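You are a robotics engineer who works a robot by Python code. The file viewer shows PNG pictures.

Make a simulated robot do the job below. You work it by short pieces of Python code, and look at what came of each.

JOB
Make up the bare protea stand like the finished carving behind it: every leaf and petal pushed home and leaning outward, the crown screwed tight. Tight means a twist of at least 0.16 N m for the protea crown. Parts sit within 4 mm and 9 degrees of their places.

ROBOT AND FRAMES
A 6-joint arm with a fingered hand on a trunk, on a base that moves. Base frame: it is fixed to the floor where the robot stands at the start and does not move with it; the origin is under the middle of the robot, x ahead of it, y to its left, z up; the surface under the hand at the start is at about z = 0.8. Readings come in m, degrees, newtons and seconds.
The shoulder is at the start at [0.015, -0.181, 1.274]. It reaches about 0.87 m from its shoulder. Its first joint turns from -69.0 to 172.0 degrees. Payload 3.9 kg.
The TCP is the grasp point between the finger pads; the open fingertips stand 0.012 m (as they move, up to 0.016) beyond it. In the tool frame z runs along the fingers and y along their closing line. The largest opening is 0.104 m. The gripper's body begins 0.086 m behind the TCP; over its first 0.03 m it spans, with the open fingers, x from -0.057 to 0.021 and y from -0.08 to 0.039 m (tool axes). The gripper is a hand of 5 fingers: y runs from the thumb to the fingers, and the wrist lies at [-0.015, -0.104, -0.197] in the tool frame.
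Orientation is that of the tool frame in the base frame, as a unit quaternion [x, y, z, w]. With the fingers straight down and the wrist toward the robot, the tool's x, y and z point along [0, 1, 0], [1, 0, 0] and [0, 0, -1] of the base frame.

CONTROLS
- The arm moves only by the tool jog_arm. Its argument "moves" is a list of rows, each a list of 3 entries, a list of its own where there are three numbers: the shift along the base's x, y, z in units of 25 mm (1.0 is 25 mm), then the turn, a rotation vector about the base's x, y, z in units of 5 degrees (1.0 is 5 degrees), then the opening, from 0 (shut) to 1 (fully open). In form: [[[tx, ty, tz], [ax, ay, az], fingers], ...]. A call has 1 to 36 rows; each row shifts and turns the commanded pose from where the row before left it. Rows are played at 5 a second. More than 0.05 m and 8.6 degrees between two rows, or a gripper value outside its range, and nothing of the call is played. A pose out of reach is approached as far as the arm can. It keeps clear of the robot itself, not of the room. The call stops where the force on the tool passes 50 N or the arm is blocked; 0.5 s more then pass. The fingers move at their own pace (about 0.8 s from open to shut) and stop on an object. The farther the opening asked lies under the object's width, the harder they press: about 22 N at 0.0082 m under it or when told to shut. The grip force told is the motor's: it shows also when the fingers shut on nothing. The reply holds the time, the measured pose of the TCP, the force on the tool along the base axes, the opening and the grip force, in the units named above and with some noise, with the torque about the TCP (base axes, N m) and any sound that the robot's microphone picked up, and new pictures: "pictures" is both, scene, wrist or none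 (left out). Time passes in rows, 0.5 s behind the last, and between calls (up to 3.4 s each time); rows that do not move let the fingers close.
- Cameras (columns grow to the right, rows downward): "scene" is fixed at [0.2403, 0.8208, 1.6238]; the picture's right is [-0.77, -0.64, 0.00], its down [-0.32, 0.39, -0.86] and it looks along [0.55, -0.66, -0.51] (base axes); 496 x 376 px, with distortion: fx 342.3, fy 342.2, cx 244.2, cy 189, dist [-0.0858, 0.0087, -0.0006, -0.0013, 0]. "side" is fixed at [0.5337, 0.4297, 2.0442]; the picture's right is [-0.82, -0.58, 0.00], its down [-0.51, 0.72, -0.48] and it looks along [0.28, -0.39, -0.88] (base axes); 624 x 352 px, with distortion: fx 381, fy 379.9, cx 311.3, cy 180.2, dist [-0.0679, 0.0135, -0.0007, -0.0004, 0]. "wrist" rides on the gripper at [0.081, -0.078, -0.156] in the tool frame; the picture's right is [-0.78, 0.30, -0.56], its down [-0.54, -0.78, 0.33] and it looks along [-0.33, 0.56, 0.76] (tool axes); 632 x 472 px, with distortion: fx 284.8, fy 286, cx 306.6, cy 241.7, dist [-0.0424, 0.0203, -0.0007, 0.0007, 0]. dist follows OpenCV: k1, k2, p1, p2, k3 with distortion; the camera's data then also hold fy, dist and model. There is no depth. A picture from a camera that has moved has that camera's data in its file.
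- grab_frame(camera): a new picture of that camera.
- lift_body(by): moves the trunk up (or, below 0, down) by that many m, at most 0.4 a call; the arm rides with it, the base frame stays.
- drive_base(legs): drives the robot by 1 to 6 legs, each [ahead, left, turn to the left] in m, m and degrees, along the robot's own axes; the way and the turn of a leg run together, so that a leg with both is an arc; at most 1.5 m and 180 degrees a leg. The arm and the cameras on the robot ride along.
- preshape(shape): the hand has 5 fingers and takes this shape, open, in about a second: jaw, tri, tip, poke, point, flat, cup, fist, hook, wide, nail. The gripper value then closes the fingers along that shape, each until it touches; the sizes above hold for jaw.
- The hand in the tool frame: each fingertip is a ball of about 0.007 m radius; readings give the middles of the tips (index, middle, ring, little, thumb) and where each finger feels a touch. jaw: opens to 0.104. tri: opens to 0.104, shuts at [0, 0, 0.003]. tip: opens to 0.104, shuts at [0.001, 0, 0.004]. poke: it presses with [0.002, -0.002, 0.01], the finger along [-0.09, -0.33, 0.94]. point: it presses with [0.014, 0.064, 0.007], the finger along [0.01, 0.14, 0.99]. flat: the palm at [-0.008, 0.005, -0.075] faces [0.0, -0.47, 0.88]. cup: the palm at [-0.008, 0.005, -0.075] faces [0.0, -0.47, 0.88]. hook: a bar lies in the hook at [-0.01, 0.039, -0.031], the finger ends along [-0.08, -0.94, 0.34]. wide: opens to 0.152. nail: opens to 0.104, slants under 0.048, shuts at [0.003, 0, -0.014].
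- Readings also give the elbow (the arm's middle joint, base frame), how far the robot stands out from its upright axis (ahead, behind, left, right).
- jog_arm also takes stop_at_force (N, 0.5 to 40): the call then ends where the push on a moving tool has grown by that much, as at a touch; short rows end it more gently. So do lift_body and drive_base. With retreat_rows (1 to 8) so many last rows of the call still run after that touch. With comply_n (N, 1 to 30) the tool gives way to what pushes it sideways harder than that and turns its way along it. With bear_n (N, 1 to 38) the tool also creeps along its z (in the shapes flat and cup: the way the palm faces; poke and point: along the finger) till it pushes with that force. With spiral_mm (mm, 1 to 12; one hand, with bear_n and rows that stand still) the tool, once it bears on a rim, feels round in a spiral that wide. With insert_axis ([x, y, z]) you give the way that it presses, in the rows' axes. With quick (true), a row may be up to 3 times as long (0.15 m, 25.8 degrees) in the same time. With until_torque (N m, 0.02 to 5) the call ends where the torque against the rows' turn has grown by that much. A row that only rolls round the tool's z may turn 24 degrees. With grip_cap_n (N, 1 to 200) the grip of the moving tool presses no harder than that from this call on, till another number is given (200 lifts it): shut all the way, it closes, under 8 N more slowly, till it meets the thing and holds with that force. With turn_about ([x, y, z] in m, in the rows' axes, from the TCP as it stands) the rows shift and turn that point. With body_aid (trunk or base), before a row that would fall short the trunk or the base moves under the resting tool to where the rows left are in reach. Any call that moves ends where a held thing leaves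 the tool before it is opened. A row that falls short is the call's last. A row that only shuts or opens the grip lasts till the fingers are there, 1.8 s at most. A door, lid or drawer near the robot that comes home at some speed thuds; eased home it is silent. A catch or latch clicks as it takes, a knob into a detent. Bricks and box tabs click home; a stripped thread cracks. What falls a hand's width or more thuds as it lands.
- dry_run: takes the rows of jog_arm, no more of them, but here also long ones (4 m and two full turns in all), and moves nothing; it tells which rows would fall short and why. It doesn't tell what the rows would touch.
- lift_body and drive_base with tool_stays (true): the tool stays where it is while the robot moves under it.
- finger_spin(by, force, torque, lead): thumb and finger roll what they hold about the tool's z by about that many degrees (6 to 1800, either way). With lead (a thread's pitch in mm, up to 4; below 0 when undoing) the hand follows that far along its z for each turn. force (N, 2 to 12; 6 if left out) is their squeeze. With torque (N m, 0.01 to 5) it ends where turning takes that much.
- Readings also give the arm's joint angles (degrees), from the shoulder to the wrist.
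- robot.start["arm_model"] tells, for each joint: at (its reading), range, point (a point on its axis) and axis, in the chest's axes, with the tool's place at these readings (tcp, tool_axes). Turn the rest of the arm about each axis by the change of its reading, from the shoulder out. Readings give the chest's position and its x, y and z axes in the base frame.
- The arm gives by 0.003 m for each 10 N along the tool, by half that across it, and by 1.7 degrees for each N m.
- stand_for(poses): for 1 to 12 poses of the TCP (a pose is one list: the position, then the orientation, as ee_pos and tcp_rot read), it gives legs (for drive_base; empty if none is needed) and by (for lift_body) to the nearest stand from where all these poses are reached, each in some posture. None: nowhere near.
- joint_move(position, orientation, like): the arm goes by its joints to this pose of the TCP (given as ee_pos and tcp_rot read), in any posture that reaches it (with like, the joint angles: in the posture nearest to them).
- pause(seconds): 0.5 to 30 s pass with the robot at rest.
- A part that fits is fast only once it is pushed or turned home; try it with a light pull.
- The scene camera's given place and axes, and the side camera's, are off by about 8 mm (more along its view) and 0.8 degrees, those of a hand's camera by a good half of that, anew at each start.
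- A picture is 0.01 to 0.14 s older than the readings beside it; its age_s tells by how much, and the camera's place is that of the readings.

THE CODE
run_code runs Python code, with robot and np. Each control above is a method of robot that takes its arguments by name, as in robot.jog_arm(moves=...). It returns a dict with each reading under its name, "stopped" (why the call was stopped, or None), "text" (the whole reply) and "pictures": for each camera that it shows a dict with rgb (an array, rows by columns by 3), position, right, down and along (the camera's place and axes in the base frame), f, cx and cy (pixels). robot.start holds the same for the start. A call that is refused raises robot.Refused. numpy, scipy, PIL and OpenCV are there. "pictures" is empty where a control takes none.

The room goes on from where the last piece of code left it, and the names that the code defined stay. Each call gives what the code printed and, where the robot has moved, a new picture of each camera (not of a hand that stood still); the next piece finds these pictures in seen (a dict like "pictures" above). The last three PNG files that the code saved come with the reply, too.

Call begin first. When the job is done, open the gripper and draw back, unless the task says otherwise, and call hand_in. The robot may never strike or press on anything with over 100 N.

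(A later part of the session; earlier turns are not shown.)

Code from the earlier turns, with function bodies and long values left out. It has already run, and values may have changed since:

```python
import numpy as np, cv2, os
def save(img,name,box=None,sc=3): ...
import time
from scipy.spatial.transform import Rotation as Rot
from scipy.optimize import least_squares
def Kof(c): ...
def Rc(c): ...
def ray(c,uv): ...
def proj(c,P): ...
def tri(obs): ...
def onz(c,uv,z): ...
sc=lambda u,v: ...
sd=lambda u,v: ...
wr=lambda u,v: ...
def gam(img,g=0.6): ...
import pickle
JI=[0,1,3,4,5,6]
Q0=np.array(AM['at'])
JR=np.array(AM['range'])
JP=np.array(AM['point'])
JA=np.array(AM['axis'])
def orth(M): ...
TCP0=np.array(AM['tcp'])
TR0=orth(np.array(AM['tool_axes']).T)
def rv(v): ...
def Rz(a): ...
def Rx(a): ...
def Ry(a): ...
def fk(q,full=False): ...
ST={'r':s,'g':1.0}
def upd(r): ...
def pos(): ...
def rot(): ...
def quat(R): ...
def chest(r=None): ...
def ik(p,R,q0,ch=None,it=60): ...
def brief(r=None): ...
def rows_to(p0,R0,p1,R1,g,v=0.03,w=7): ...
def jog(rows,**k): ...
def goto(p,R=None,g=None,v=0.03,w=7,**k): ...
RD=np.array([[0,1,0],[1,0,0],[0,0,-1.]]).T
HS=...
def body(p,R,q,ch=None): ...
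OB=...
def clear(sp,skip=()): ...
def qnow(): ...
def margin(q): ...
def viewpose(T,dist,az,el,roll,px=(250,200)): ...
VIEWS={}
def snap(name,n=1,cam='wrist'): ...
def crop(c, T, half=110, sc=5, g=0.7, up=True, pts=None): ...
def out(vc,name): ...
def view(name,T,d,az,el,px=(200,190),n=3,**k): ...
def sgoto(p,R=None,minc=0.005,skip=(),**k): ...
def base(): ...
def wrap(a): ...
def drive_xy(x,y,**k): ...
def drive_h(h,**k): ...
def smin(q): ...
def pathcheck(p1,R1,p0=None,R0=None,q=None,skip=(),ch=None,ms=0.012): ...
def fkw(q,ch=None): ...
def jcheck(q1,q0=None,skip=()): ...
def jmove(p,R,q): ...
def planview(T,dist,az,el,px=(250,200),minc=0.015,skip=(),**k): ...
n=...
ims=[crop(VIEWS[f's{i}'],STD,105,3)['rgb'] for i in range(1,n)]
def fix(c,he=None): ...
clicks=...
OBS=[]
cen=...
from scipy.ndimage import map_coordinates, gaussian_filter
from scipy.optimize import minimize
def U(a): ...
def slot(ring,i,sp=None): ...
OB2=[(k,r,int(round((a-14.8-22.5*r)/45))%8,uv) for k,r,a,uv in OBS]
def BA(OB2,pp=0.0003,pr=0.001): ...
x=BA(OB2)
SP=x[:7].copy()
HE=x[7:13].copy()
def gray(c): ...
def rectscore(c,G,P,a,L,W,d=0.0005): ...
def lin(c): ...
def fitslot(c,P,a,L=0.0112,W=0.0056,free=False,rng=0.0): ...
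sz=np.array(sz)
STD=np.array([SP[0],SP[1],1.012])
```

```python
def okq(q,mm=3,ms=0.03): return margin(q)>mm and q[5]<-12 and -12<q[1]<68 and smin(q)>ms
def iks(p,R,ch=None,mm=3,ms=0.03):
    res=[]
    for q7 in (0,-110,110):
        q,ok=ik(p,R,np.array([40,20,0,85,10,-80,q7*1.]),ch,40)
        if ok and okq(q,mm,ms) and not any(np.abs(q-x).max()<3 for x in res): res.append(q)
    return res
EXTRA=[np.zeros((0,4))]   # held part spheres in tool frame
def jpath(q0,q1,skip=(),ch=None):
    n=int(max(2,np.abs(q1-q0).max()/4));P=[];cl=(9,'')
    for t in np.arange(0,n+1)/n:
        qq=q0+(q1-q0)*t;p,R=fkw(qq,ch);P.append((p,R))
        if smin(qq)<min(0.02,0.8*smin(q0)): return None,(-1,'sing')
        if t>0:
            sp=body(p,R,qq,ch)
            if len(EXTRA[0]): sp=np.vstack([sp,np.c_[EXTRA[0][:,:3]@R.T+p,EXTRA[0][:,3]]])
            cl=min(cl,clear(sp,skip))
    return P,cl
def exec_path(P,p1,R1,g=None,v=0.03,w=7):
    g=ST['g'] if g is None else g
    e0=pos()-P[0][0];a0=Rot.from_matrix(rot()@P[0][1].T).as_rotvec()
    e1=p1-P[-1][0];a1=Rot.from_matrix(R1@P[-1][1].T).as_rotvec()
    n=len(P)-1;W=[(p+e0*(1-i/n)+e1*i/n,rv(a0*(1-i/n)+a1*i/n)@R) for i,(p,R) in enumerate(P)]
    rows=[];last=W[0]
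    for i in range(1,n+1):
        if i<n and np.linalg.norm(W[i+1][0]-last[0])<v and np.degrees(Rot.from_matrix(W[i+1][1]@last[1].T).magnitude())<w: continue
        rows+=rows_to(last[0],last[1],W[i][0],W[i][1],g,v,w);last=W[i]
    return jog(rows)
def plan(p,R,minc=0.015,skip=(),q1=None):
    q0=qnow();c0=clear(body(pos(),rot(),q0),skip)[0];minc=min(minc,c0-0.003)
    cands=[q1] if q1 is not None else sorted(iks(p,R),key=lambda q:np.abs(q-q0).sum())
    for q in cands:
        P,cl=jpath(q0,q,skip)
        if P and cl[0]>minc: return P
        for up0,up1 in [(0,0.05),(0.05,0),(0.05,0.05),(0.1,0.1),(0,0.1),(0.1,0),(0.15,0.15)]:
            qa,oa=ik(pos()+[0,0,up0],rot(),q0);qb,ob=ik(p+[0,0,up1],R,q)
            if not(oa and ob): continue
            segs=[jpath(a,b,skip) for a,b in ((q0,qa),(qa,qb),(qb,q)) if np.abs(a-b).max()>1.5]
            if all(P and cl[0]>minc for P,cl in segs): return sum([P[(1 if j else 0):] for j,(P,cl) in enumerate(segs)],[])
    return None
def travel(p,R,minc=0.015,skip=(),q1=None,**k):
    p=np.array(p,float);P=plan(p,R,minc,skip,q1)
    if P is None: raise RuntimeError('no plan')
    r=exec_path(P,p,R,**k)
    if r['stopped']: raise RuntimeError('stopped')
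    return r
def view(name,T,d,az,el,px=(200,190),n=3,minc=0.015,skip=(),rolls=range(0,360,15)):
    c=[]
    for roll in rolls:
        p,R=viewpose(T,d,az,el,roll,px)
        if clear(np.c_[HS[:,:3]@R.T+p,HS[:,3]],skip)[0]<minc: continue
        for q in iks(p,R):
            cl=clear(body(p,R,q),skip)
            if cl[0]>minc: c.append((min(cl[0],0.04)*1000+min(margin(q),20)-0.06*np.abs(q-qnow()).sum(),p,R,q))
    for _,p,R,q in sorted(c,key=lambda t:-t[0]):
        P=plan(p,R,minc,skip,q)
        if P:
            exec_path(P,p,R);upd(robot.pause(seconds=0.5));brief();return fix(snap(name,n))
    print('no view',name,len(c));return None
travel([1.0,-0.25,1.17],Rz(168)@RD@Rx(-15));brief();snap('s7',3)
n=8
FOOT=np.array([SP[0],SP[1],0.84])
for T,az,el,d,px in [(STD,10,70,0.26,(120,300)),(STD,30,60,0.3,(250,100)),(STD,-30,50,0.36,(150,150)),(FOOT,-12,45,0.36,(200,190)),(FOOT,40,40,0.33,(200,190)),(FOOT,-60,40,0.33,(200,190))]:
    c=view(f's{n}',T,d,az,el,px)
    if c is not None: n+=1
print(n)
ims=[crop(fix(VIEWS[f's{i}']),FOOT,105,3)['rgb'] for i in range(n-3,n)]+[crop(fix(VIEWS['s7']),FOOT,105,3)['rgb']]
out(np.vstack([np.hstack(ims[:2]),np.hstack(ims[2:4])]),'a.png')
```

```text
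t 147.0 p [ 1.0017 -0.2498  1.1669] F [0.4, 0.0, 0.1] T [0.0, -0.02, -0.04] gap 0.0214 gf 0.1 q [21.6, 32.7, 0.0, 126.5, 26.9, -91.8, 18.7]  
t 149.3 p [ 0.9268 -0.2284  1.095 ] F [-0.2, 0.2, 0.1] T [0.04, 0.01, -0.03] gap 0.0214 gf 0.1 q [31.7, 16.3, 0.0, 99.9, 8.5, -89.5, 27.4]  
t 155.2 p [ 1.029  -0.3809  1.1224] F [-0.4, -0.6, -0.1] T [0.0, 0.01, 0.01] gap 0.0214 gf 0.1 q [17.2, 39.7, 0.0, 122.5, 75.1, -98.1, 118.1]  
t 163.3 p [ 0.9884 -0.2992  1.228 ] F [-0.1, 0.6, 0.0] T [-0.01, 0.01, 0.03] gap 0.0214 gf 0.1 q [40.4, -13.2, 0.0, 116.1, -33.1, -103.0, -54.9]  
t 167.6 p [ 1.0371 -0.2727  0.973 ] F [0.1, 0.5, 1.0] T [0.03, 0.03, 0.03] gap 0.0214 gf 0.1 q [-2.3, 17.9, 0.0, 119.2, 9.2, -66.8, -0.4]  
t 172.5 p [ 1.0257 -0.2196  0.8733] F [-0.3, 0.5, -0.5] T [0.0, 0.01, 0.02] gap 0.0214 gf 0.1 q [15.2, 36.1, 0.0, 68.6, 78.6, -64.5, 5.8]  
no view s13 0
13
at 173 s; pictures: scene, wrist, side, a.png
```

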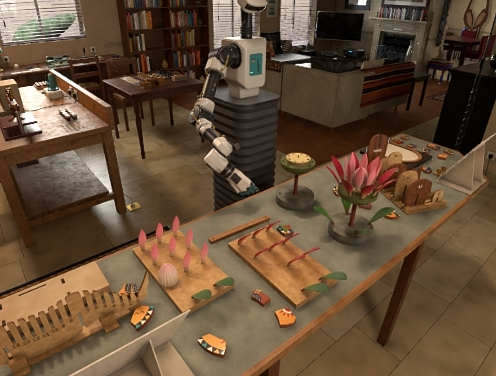

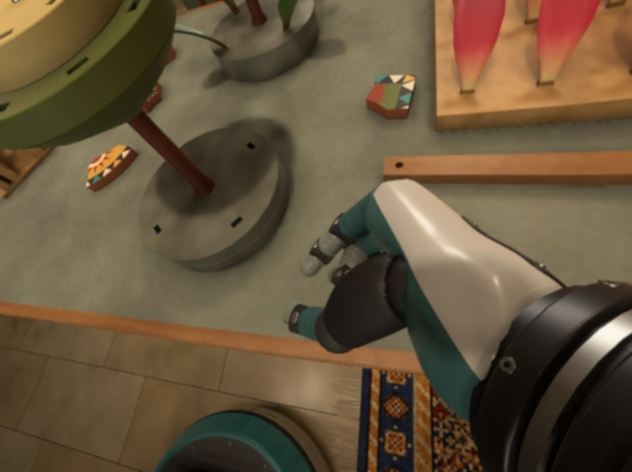

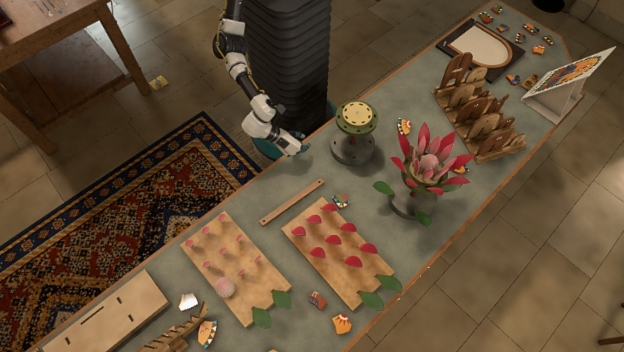

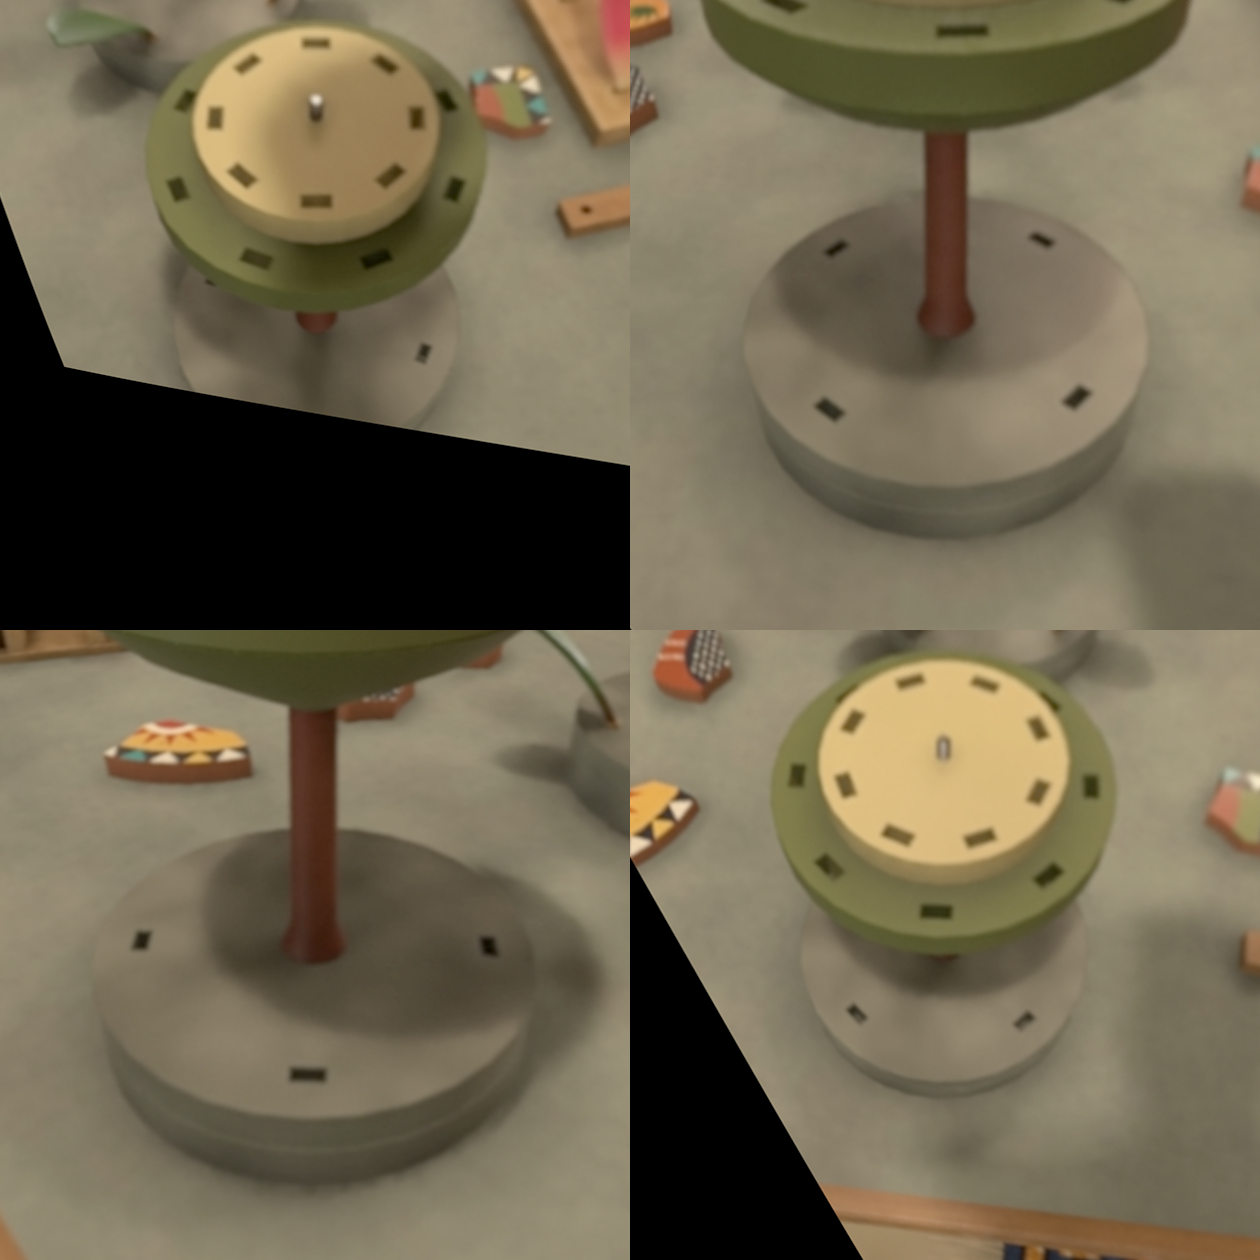

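```python
travel([1.03,-0.2,1.15],Rz(168)@RD@Rx(-15));brief()
v11=crop(fix(VIEWS['s11']),FOOT,105,3);v12=crop(fix(VIEWS['s12']),FOOT,105,3)
for a,b in [((829-630,409),(142,940-630)),((1077-630,397),(308,1075-630)),((1042-630,239),(489,945-630))]:
    P,e=tri([(v11,np.array(a)),(v12,np.array(b))]);d=P-[SP[0],SP[1],0];print(P,e,np.hypot(d[0],d[1]),np.degrees(np.arctan2(d[1],d[0])))
```

```text
Traceback (most recent call last):
  File "code30", line 2, in <module>
    travel([1.03,-0.2,1.15],Rz(168)@RD@Rx(-15));brief()
    ~~~~~~^^^^^^^^^^^^^^^^^^^^^^^^^^^^^^^^^^^^^
  File "code29", line 44, in travel
    if P is None: raise RuntimeError('no plan')
                  ^^^^^^^^^^^^^^^^^^^^^^^^^^^^^
RuntimeError: no plan
at 173 s; pictures: none, as the robot has not moved
```

```python
travel([1.0,-0.25,1.17],Rz(168)@RD@Rx(-15));brief()
v11=crop(fix(VIEWS['s11']),FOOT,105,3);v12=crop(fix(VIEWS['s12']),FOOT,105,3)
LL=[]
for a,b in [((829-630,409),(142,940-630)),((1077-630,397),(308,1075-630)),((1042-630,239),(489,945-630))]:
    P,e=tri([(v11,np.array(a)),(v12,np.array(b))]);d=P-[SP[0],SP[1],0];print(P,e,np.hypot(d[0],d[1]),np.degrees(np.arctan2(d[1],d[0])));LL.append((P[2],np.hypot(d[0],d[1])))
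SP=np.r_[SP[:7],np.mean(LL,0)]
def slot(ring,i,sp=None):
    sp=SP if sp is None else sp
    if ring==2:
        a=sp[6]+22.5+90*i;return np.array([sp[0],sp[1],sp[7]])+sp[8]*U(a),a
    a=sp[6]+45*i+22.5*ring
    return np.array([sp[0],sp[1],sp[2+ring]])+sp[4+ring]*U(a),a
SZ={0:(0.012,0.006),1:(0.012,0.006),2:(0.0105,0.0055)}
def vis(c,ring,P):
    uv=proj(c,P)[0];C=c['position']
    if (P-C)@c['along']<0.05 or not(14<uv[0]<618 and 14<uv[1]<458): return False
    if uv[0]>275 and uv[1]>170: return False
    if (C[2]-P[2])/np.linalg.norm(C-P)<0.45: return False
    for rg,z,r in [(1,SP[2],0.059),(2,SP[3],0.082),(2,SP[3]-0.016,0.082),(2,0.87,0.016),(2,0.9,0.016),(2,0.93,0.016)]:
        if ring>=rg and C[2]>z:
            X=P+(C-P)*(z-P[2])/(C[2]-P[2])
            if np.hypot(X[0]-SP[0],X[1]-SP[1])<r: return False
    return True
def detect(k,rings=(0,1,2),rng=1.8):
    c=fix(VIEWS[k]);o=[]
    for r in rings:
        for i in range(8 if r<2 else 4):
            P,a=slot(r,i)
            if vis(c,r,P):
                xx,scv=fitslot(c,P,a,*SZ[r],rng=rng)
                if scv>5: o.append((k,r,i,proj(c,P+np.r_[xx,0]/1000)[0]))
    return o
def BA(OB2,pp=0.0003,pr=0.001):
    ks=sorted(set(o[0] for o in OB2));n=len(SP)
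    def res(x):
        sp=x[:n];he=x[n:n+6];cs={k:fix(VIEWS[k],he+x[n+6+6*j:n+12+6*j]) for j,k in enumerate(ks)}
        e=[(proj(cs[k],slot(r,i,sp)[0])[0]-uv)/0.25 for k,r,i,uv in OB2]
        return np.r_[np.concatenate(e),he[:3]/0.005,he[3:]/0.008,(x[n+6:].reshape(-1,6)/np.array([pp]*3+[pr]*3)).ravel()]
    so=least_squares(res,np.r_[SP,HE,np.zeros(6*len(ks))],x_scale=0.001,loss='soft_l1',f_scale=2)
    e=so.fun[:2*len(OB2)]*0.25;cov=np.linalg.inv(so.jac.T@so.jac)
    print('rms',e.std(),np.abs(e).max(),'\nSP',so.x[:n],'\nHE',so.x[n:n+3]*1000,np.degrees(so.x[n+3:n+6]),'\nsd',np.sqrt(np.diag(cov))[:n+6]*1000)
    print(ks);print(np.round(so.x[n+6:].reshape(-1,6)*np.array([1000]*3+[57.3]*3),2))
    return so.x
O3=sum([detect(f's{i}') for i in range(13)],[]);print(len(O3))
x=BA(O3);SP=x[:9].copy();HE=x[9:15].copy()
```

```text
t 176.0 p [ 1.0001 -0.2504  1.1711] F [-0.2, 0.3, -0.5] T [-0.02, -0.01, 0.0] gap 0.0214 gf 0.0 q [22.2, 32.5, 0.0, 126.3, 27.3, -92.0, 19.1]  
[ 0.927  -0.3888  0.8408] [1.5, 1.5] 0.06807364419705368 -52.20368375092897
[ 0.9403 -0.2939  0.8409] [1.0, 1.2] 0.06864543346796063 36.79945229477294
[ 0.8453 -0.2809  0.8417] [1.2, 1.5] 0.06726425663833856 126.44486518879742
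141
rms 0.12313365021295217 1.1047741850195223 
SP [ 0.8855 -0.3352  1.0168  0.9999  0.0418  0.0627 14.7386  0.8408  0.0676] 
HE [ 1.5777  3.7054 -5.6332] [-0.1199 -0.4541 -0.1521] 
sd [ 0.2015  0.1479  0.2542  0.271   0.0733  0.1063 58.2107  0.4374  0.1321  0.2314  0.2331  0.381   0.8665  0.7342  0.8208]
['s0', 's1', 's10', 's11', 's12', 's2', 's3', 's4', 's5', 's6', 's7', 's8', 's9']
[[-0.36 -0.56 -0.16  0.08 -0.11  0.04]
 [ 0.13 -0.12 -0.29  0.01 -0.01  0.03]
 [-0.05 -0.07  0.02  0.01 -0.03  0.04]
 [ 0.24 -0.36  0.12  0.05  0.06  0.04]
 [ 0.21  0.01  0.17 -0.02  0.05  0.01]
 [ 0.24  0.91 -0.22 -0.   -0.03  0.04]
 [ 0.08 -0.07  0.03  0.    0.    0.02]
 [-0.21  0.17  0.62 -0.05 -0.03 -0.04]
 [-0.39 -0.16 -0.03 -0.02 -0.01 -0.04]
 [-0.13 -0.13 -0.19  0.04  0.01 -0.04]
 [ 0.02  1.03  0.05 -0.12  0.02 -0.07]
 [ 0.25 -0.06 -0.02  0.03  0.02 -0.03]
 [-0.09  0.14  0.01 -0.03  0.02 -0.02]]
at 176 s; pictures: scene, wrist, side
```

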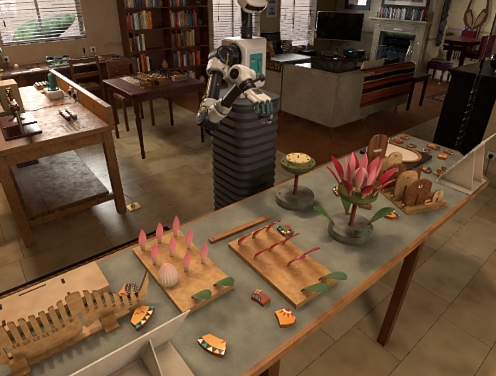

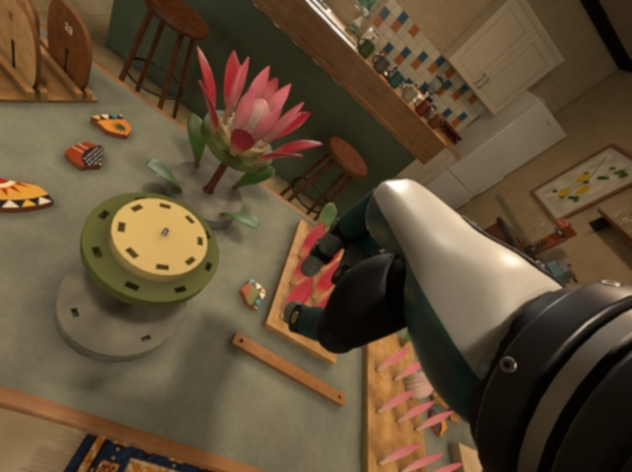

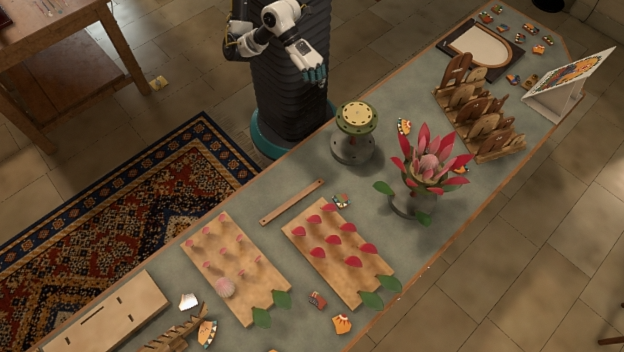

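```python
pickle.dump((SP,HE),open('cal.pkl','wb'))
drive_xy(1.62,-0.05);upd(robot.lift_body(by=-0.1));brief()
OB.update({'rackA':(0.80,0.02,0.13,0.93),'rackA2':(0.62,0.07,0.15,0.92),'rackB':(1.03,0.26,0.15,0.935),'rackB2':(0.85,0.30,0.14,0.935)})
RB=np.array([1.0,0.28,0.85]);n=0
for T,az,el,d,px in [(RB,-12,65,0.33,(200,170)),(RB+[0.08,0,0],-12,25,0.27,(200,170)),(RB+[0.06,-0.03,0],-90,25,0.3,(200,170)),(RB,-60,45,0.33,(200,170))]:
    c=view(f'b{n}',T,d,az,el,px)
    if c is not None: VIEWS[f'b{n}']['T']=T;n+=1
print(n)
for i,nm in zip(range(n),'abc'): out(crop(fix(VIEWS[f'b{i}']),VIEWS[f'b{i}']['T'],(170,140),4),nm+'.png')
```

```text
t 182.8 p [1.1753 0.346  1.0732] F [-0.8, 0.2, 0.8] T [0.0, 0.02, 0.0] gap 0.0214 gf 0.1 q [22.5, 33.5, 0.0, 128.1, 27.3, -92.3, 20.5]  
t 187.2 p [1.0285 0.3546 1.0219] F [-0.5, 0.5, 0.0] T [-0.01, 0.01, -0.02] gap 0.0214 gf 0.2 q [55.8, 3.8, 0.0, 70.8, 0.7, -95.3, -55.4]  
t 190.9 p [1.1441 0.3028 0.9792] F [0.3, -0.4, 0.2] T [-0.02, -0.01, 0.01] gap 0.0214 gf 0.0 q [4.2, -2.3, 0.0, 123.1, -2.4, -55.4, -85.9]  
no view b2 0
no view b2 0
2
at 191 s; pictures: scene, wrist, side, a.png, b.png
```

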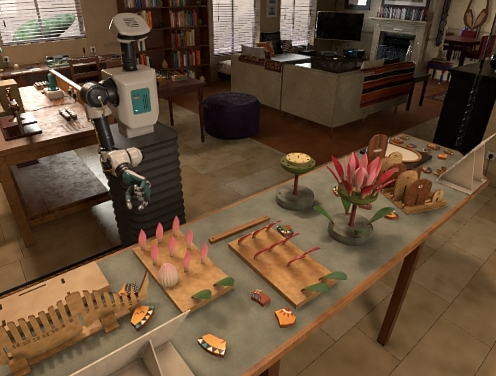

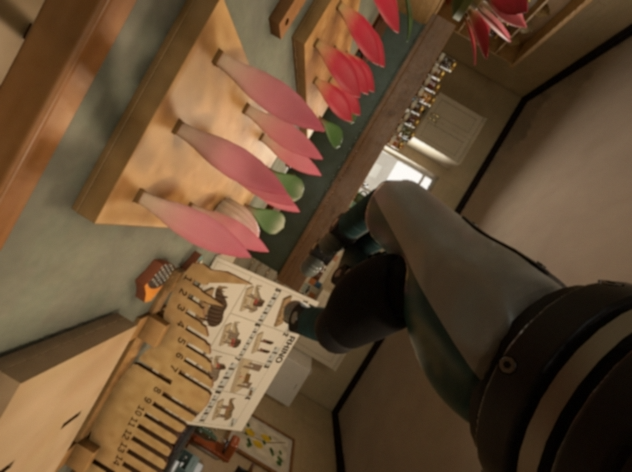

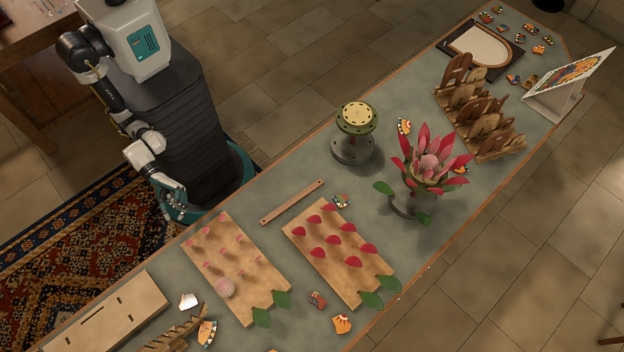

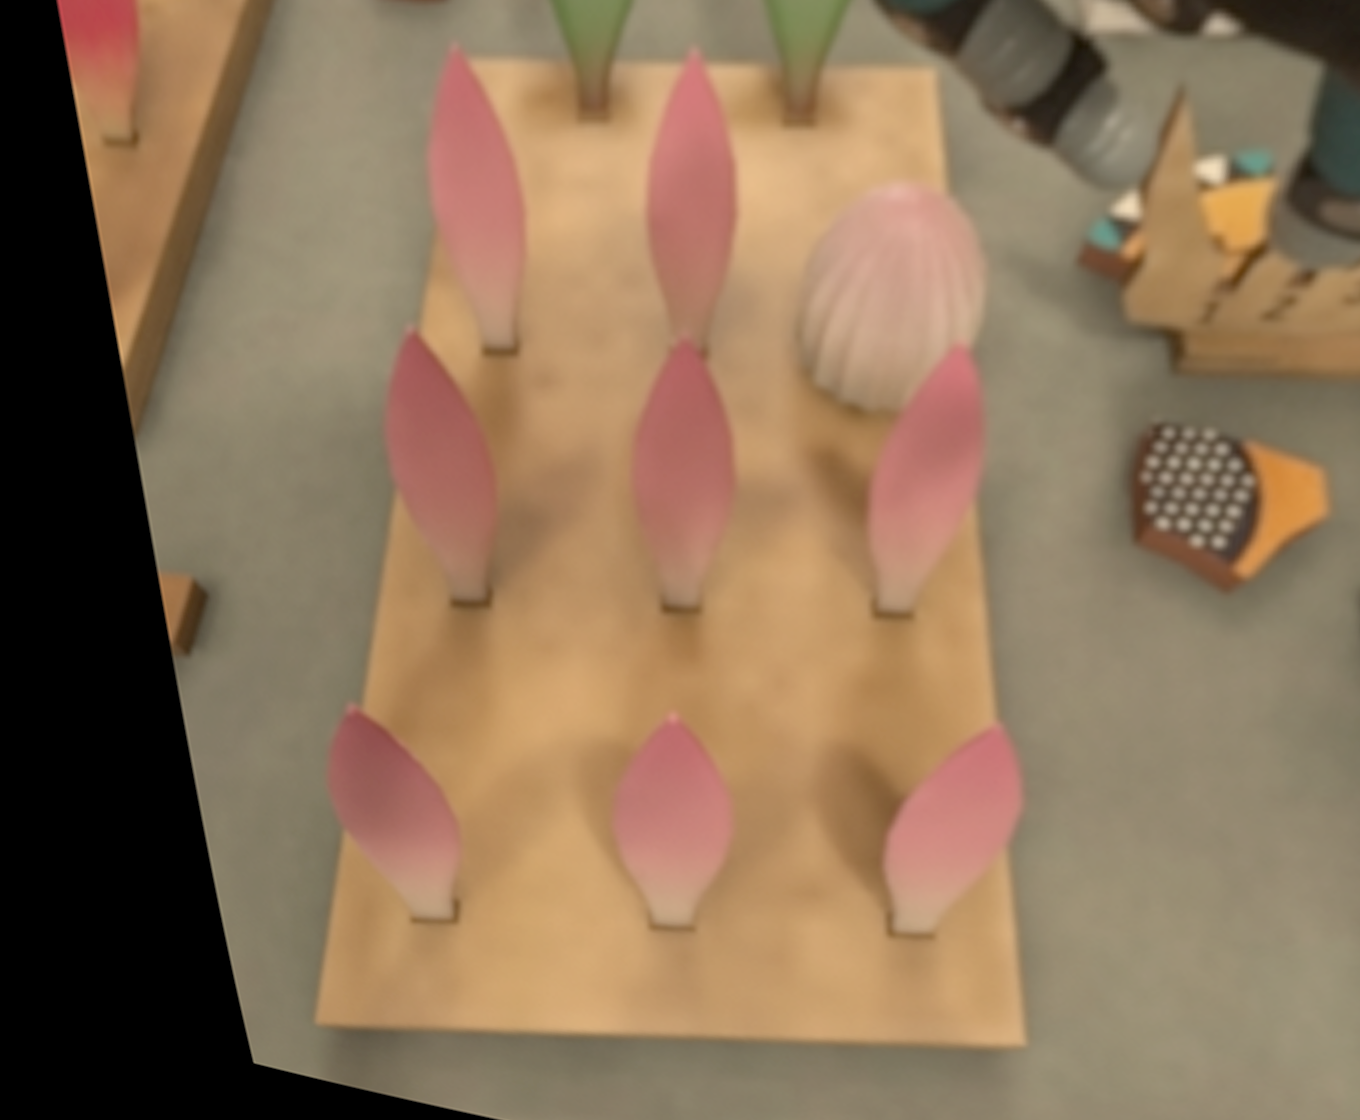

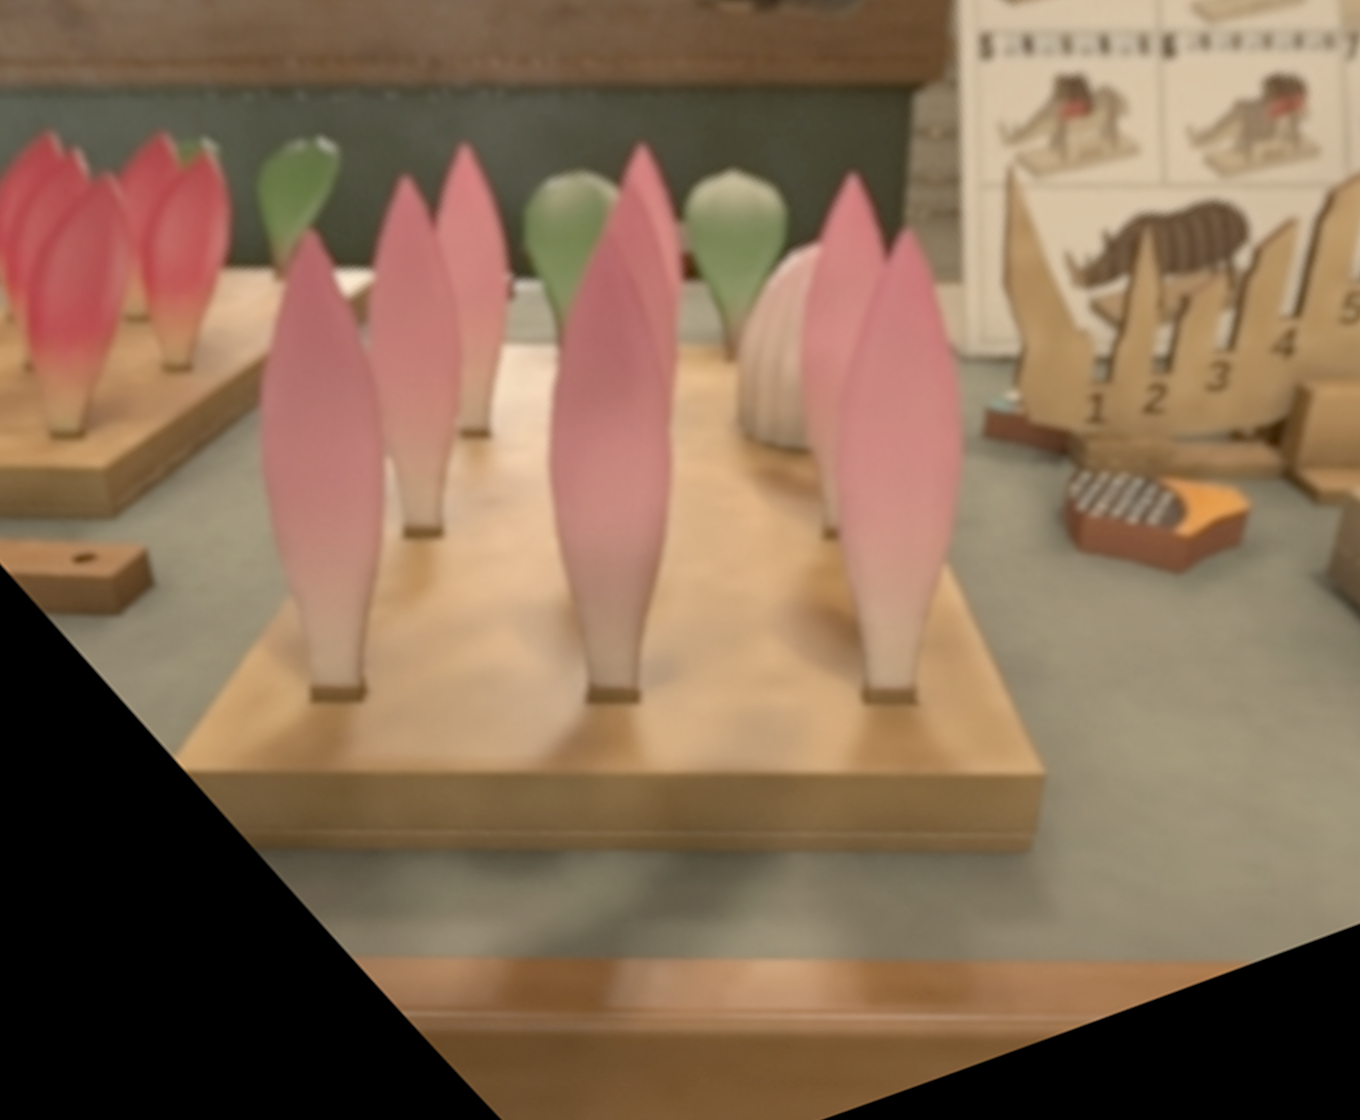

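```python
c=fix(VIEWS['s12']);E=[onz(c,uv,0.8) for uv in [(20,319),(200,344),(400,370)]]
v0=crop(fix(VIEWS['b0']),VIEWS['b0']['T'],(170,140),4);v1=crop(fix(VIEWS['b1']),VIEWS['b1']['T'],(170,140),4)
E+=[onz(v1,uv,0.8) for uv in [(450,1015),(1050,1018)]];E=np.array(E);print(E)
ec=np.polyfit(E[:,1],E[:,0],1);print(ec,np.degrees(np.arctan(ec[0])))
NT=np.array([1,-ec[0],0]);NT/=np.linalg.norm(NT);TT=np.array([-NT[1],NT[0],0]);E0=np.array([ec[1],0,0])
def edist(xy): return (np.r_[xy[:2],0]-E0)@NT
for nm,a,b in [('tip',(352,705),(310,229)),('tip',(672,713),(612,229)),('tip',(998,722),(909,228)),('tip',(412,328),(405,174)),('tip',(960,343),(853,172)),('tip',(455,44),(464,143)),('tip',(694,48),(642,142)),
 ('foot',(434,922),(337,701)),('foot',(672,930),(613,703)),('foot',(912,937),(890,704)),('foot',(470,606),(423,539)),('foot',(500,354),(475,437)),('corner',(316,1023),(170,771)),('corner',(1026,1046),(1045,773))]:
    print(nm,*tri([(v0,np.array(a)),(v1,np.array(b))]))
```

```text
[[ 0.9866 -0.6274  0.8   ]
 [ 1.0431 -0.3521  0.8   ]
 [ 1.0808 -0.1688  0.8   ]
 [ 1.1637  0.219   0.8   ]
 [ 1.1867  0.329   0.8   ]]
[0.2098 1.1174] 11.848581445421836
tip [1.0557 0.2016 0.9271] [0.9, 0.8]
tip [1.0693 0.2662 0.9272] [3.0, 2.7]
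tip [1.0831 0.3305 0.9275] [1.7, 1.5]
tip [0.9644 0.2212 0.9279] [2.1, 1.7]
tip [0.9928 0.3489 0.9288] [2.0, 1.6]
tip [0.8715 0.2408 0.928 ] [0.7, 0.5]
tip [0.8854 0.305  0.9285] [0.4, 0.3]
foot [1.0837 0.1958 0.8226] [0.9, 1.1]
foot [1.0977 0.26   0.8226] [0.7, 0.8]
foot [1.1114 0.3243 0.8227] [0.1, 0.1]
foot [0.9909 0.2155 0.8221] [1.4, 1.4]
foot [0.8987 0.2354 0.8231] [0.7, 0.6]
corner [1.1038 0.162  0.8214] [0.4, 0.5]
corner [1.1437 0.3469 0.8225] [0.9, 1.1]
at 191 s; pictures: none, as the robot has not moved
```

```python
JAn=JA/np.maximum(np.linalg.norm(JA,axis=1,keepdims=True),1e-9)
def skew(a): return np.array([[0,-a[2],a[1]],[a[2],0,-a[0]],[-a[1],a[0],0]])
KS={i:(skew(JAn[i]),skew(JAn[i])@skew(JAn[i])) for i in JI}
def bfk(Q):
    N=len(Q);R=np.tile(np.eye(3),(N,1,1));t=np.zeros((N,3));pts=[];axs=[]
    for i in JI:
        pts.append(R@JP[i]+t);axs.append(R@JAn[i]);th=np.radians(Q[:,i]-Q0[i])[:,None,None]
        Ri=np.eye(3)+np.sin(th)*KS[i][0]+(1-np.cos(th))*KS[i][1]
        t=t+(R@(JP[i]-Ri@JP[i])[:,:,None])[:,:,0];R=R@Ri
    return R@TCP0+t,R@TR0,np.stack(pts,1),np.stack(axs,1)
def bik(Pc,Rcs,Q,it=22):
    Q=Q.copy()
    for k in range(it):
        t,Rr,pts,axs=bfk(Q)
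        e=np.c_[Pc-t,0.3*Rot.from_matrix(Rcs@Rr.transpose(0,2,1)).as_rotvec()]
        J=np.concatenate([np.cross(axs,t[:,None]-pts),0.3*axs],2).transpose(0,2,1)
        if k==it-1: break
        dq=(J.transpose(0,2,1)@np.linalg.solve(J@J.transpose(0,2,1)+1e-4*np.eye(6),e[:,:,None]))[:,:,0]
        dq*=np.minimum(1,0.45/(np.abs(dq).max(1,keepdims=True)+1e-9))
        Q[:,JI]+=np.degrees(dq);Q=np.clip(Q,JR[:,0],JR[:,1])
    return Q,np.linalg.norm(e,axis=1)<1e-3,np.linalg.svd(J,compute_uv=False)[:,-1]
LO=np.array([-60,-8,0,20,-164,-115,-172.]);HI=np.array([165,62,0,135,164,-18,172.])
def chest_at(x,y,h,z): return np.array([x,y,z])+Rz(h)@np.array([-0.029,-0.005,0]),Rz(h)
ZMAX=1.345
def place(poses,N=2500,hrange=(110,250),dmin=0.34,zr=(1.0,ZMAX),near=None,seed=0,top=1,skip=(),minc=None,wn=15):
    rg=np.random.default_rng(seed);pc=np.mean([p for p,R in poses],0)
    s0=(pc-E0)@TT
    d=rg.uniform(dmin,0.8,N);sx=s0+rg.uniform(-0.7,0.6,N);XY=E0+d[:,None]*NT+sx[:,None]*TT
    H=rg.uniform(*hrange,N);Z=np.minimum(rg.uniform(zr[0],zr[1]+0.1,N),zr[1])
    b=base();zc=chest()[0][2]
    m=N//3;H[:m]=b[2]%360 if hrange[0]<=b[2]%360<=hrange[1] else H[:m];Z[m//2:m+m//2]=min(max(zc,zr[0]),zr[1])
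    if edist(b)>dmin-0.02: XY[0,:2]=b[:2];H[0]=b[2]%360;Z[0]=zc
    RH=Rot.from_rotvec(np.c_[0*H,0*H,np.radians(H)]).as_matrix();CP=np.c_[XY[:,:2],Z]+RH@np.array([-0.029,-0.005,0])
    idx=np.arange(N);Qs=[]
    for j,(p,R) in enumerate(poses):
        RT=RH[idx].transpose(0,2,1);Pc=(RT@(p-CP[idx])[:,:,None])[:,:,0];Rcs=RT@R
        if j==0:
            W=Pc+Rcs@np.array([-0.015,-0.104,-0.197]);dw=np.linalg.norm(W-JP[1],axis=1);k=(dw<0.64)&(dw>0.25)
            idx=idx[k];Pc=Pc[k];Rcs=Rcs[k]
            if not len(idx): return None
            q0=np.array([40,20,0,85,10,-80,0.]);Qi=np.tile(q0,(len(idx),1));Qi[:,6]=0
            # seed the last roll from the wanted orientation
            Rf=bfk(Qi[:1]);ax=Rf[3][0,5];dr=Rot.from_matrix(Rcs@Rf[1][0].T).as_quat();Qi[:,6]=np.clip(wrap(np.degrees(2*np.arctan2(dr[:,:3]@ax,dr[:,3]))),-150,150)
            S=np.full(len(idx),99.)
        else: Qi=Qs[-1]
        Q,ok,sm=bik(Pc,Rcs,Qi)
        mg=np.minimum(Q-LO,HI-Q)[:,JI].min(1);S=np.minimum(S,np.minimum(np.minimum(mg,22),(sm-0.03)*500));k=ok&(S>0)
        Qs=[q[k] for q in Qs]+[Q[k]];idx=idx[k];S=S[k]
        if not len(idx): return None
    nb=b if near is None else near
    cost=S-wn*np.linalg.norm(XY[idx,:2]-nb[:2],axis=1)-0.05*np.abs(wrap(H[idx]-nb[2]))-10*np.abs(Z[idx]-zc)+4*(idx==0)
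    for k in np.argsort(-cost)[:60]:
        i=idx[k];ch=(CP[i],RH[i])
        cl=min(clear(body(p,R,Qs[j][k],ch)[len(HS):],skip) for j,(p,R) in enumerate(poses))
        if cl[0]>0.02: return dict(x=XY[i,0],y=XY[i,1],h=H[i],z=Z[i],S=S[k],cost=cost[k],q=[q[k] for q in Qs],stay=bool(i==0),cl=cl)
    return None
def bestview(T,d,az,el,px=(200,190),minc=0.015,skip=(),**k):
    best=None
    for roll in range(0,360,30):
        p,R=viewpose(T,d,az,el,roll,px)
        if clear(np.c_[HS[:,:3]@R.T+p,HS[:,3]],skip)[0]<minc: continue
        pl=place([(p,R)],N=600,skip=skip,**k)
        if pl and (best is None or pl['cost']>best[0]['cost']): best=(pl,p,R,roll)
    return best
t0=time.time()
for T,d,az,el in [((1.06,0.21,0.87),0.26,-102,15),((0.84,-0.02,0.87),0.26,-70,20),((0.86,0.08,0.87),0.3,78,30),((0.76,0.3,0.87),0.28,-102,35),((0.58,0.1,0.86),0.3,78,30)]:
    print(T,bestview(np.array(T),d,az,el))
print(time.time()-t0)
```

```text
(1.06, 0.21, 0.87) ({'x': np.float64(1.4985334484239667), 'y': np.float64(-0.39586338018902195), 'h': np.float64(178.69740280582846), 'z': np.float64(1.20045024265854), 'S': np.float64(22.0), 'cost': np.float64(15.726584352729736), 'q': [array([ 33.1601,  15.5832,   0.    ,  67.1185, -64.9826, -92.8276,  -5.7909])], 'stay': False, 'cl': (np.float64(0.07714615152872817), 'table')}, array([1.0717, 0.142 , 0.9781]), array([[-0.1133, -0.7044,  0.7007],
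       [-0.1914,  0.7075,  0.6803],
       [-0.9749, -0.0571, -0.215 ]]), 240)
(0.84, -0.02, 0.87) None
(0.86, 0.08, 0.87) ({'x': np.float64(1.5323065542558196), 'y': np.float64(-0.013666692767598243), 'h': np.float64(200.60323109975775), 'z': np.float64(1.3006731764991604), 'S': np.float64(16.249670717907037), 'cost': np.float64(12.828316598173505), 'q': [array([  36.3197,   42.1686,    0.    ,   63.3888,   95.7865,  -88.2035, -155.7503])], 'stay': False, 'cl': (np.float64(0.11598165836281613), 'card2')}, array([0.8492, 0.1524, 1.011 ]), array([[ 0.1642,  0.7113, -0.6834],
       [ 0.4312, -0.6749, -0.5988],
       [-0.8872, -0.1963, -0.4176]]), 240)
(0.76, 0.3, 0.87) ({'x': np.float64(1.4603115269862281), 'y': np.float64(-0.1830945896739105), 'h': np.float64(216.3690798038388), 'z': np.float64(1.253), 'S': np.float64(11.081034731259717), 'cost': np.float64(5.82950073884205), 'q': [array([  38.4035,   44.8784,    0.    ,   42.9019,  -25.2634, -103.5138,   41.9432])], 'stay': False, 'cl': (np.float64(0.1097627392379441), 'rackB')}, array([0.8135, 0.2337, 0.9849]), array([[-0.6378, -0.5151,  0.5726],
       [-0.3088,  0.8521,  0.4227],
       [-0.7056,  0.0928, -0.7025]]), 270)
(0.58, 0.1, 0.86) None
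0.2679929733276367
at 191 s; pictures: none, as the robot has not moved
```

```python
def allsp(q,ch):
    p,R=fkw(q,ch);sp=body(p,R,q,ch)
    if len(EXTRA[0]): sp=np.vstack([sp,np.c_[EXTRA[0][:,:3]@R.T+p,EXTRA[0][:,3]]])
    return sp
def drivecheck(pl,q):
    b=base();z0=chest()[0][2];zt=max(z0,pl['z']);dh=wrap(pl['h']-b[2]);cl=(9,'')
    way=[(b[0],b[1],b[2],z0+(zt-z0)*t) for t in (0.5,1)]
    way+=[(b[0]+(pl['x']-b[0])*t,b[1]+(pl['y']-b[1])*t,b[2],zt) for t in np.linspace(0,1,14)]
    way+=[(pl['x'],pl['y'],b[2]+dh*t,zt) for t in np.linspace(0,1,8)]+[(pl['x'],pl['y'],b[2]+dh,zt+(pl['z']-zt)*t) for t in (0.5,1)]
    for w in way: cl=min(cl,clear(allsp(q,chest_at(*w))))
    return cl
def relocate(pl,minc=0.04):
    if pl['stay']: return
    q0=qnow()
    if drivecheck(pl,q0)[0]<minc:
        done=False;cands=[]
        for qb in (q0,pl['q'][0]):
            p,R=fkw(qb)
            for up in (0,0.05,0.1,0.15,0.2,0.28):
                for bk in (0,0.1,0.2):
                    q,ok=ik(p+[0,0,up]-bk*U(base()[2]),R,qb,it=30)
                    if ok and okq(q): cands.append(q)
        cands+=[np.array([a,22,0,e,15,w,r]) for a,e,w in [(35,110,-85),(45,110,-85),(55,100,-85)] for r in (q0[6],pl['q'][0][6])]
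        cands.sort(key=lambda q:np.abs(q-q0).max()+0.7*np.abs(q-pl['q'][0]).max())
        for q in cands:
            if drivecheck(pl,q)[0]>minc:
                p,R=fkw(q);P=plan(p,R,q1=q)
                if P:
                    r=exec_path(P,p,R)
                    if r['stopped']: raise RuntimeError('stopped')
                    done=True;break
        if not done: raise RuntimeError('no carry posture')
    dz=pl['z']-chest()[0][2]
    if dz>0.01: upd(robot.lift_body(by=float(min(dz,ST['r']['trunk travel left (down, up)'][1]))))
    b=base();d=Rz(-b[2])[:2,:2]@(np.array([pl['x'],pl['y']])-b[:2]);legs=[]
    if np.linalg.norm(d)>0.01: legs.append([float(d[0]),float(d[1]),0])
    if abs(wrap(pl['h']-b[2]))>1.5: legs.append([0,0,float(wrap(pl['h']-b[2]))])
    if legs:
        r=upd(robot.drive_base(legs=legs))
        if r['stopped']: raise RuntimeError('drive stopped '+r['stopped'])
    if dz<-0.01: upd(robot.lift_body(by=float(dz)))
def farview(name,T,d,az,el,px=(200,190),n=3,**k):
    T=np.array(T,float);bv=bestview(T,d,az,el,px,**k)
    if bv is None: print('no view',name);return None
    pl,p,R,roll=bv;relocate(pl);travel(p,R,**{a:b for a,b in k.items() if a in('skip','minc')});upd(robot.pause(seconds=1));brief();print(base(),chest()[0][2])
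    c=snap(name,n);c['T']=T;return fix(c)
def show(name,fn,half=(170,140),sc=4,T=None):
    vc=crop(fix(VIEWS[name]),VIEWS[name]['T'] if T is None else T,half,sc);VC[name]=vc
    if fn: out(vc,fn)
    return vc
VC={'b0':v0,'b1':v1}
farview('b2',(1.04,0.21,0.87),0.26,-102,15);show('b2','a.png')
farview('b3',(0.78,0.3,0.87),0.28,-102,35);show('b3','b.png')
farview('a0',(0.83,0.08,0.87),0.3,78,30);show('a0','c.png')
```

```text
t 203.5 p [1.0535 0.1448 0.9742] F [1.2, -0.4, 0.1] T [-0.02, 0.02, 0.01] gap 0.0214 gf 0.0 q [35.9, 18.1, 0.0, 69.2, -61.7, -92.4, -6.4]  
[  1.4966  -0.4024 178.1   ] 1.1986
t 214.3 p [0.8018 0.2534 1.0065] F [-0.5, -0.1, -1.2] T [-0.04, 0.0, 0.0] gap 0.0214 gf 0.0 q [43.5, 52.1, 0.0, 48.7, -21.4, -106.6, 5.3]  
[   1.4632   -0.1674 -141.9   ] 1.2
t 229.7 p [0.8202 0.1477 1.011 ] F [0.1, 0.2, -0.6] T [0.0, 0.02, 0.01] gap 0.0214 gf 0.1 q [45.7, 33.7, 0.0, 81.8, 74.8, -77.6, -124.2]  
[   1.5693    0.2901 -141.9   ] 1.2009
at 230 s; pictures: scene, wrist, side, a.png, b.png, c.png
```

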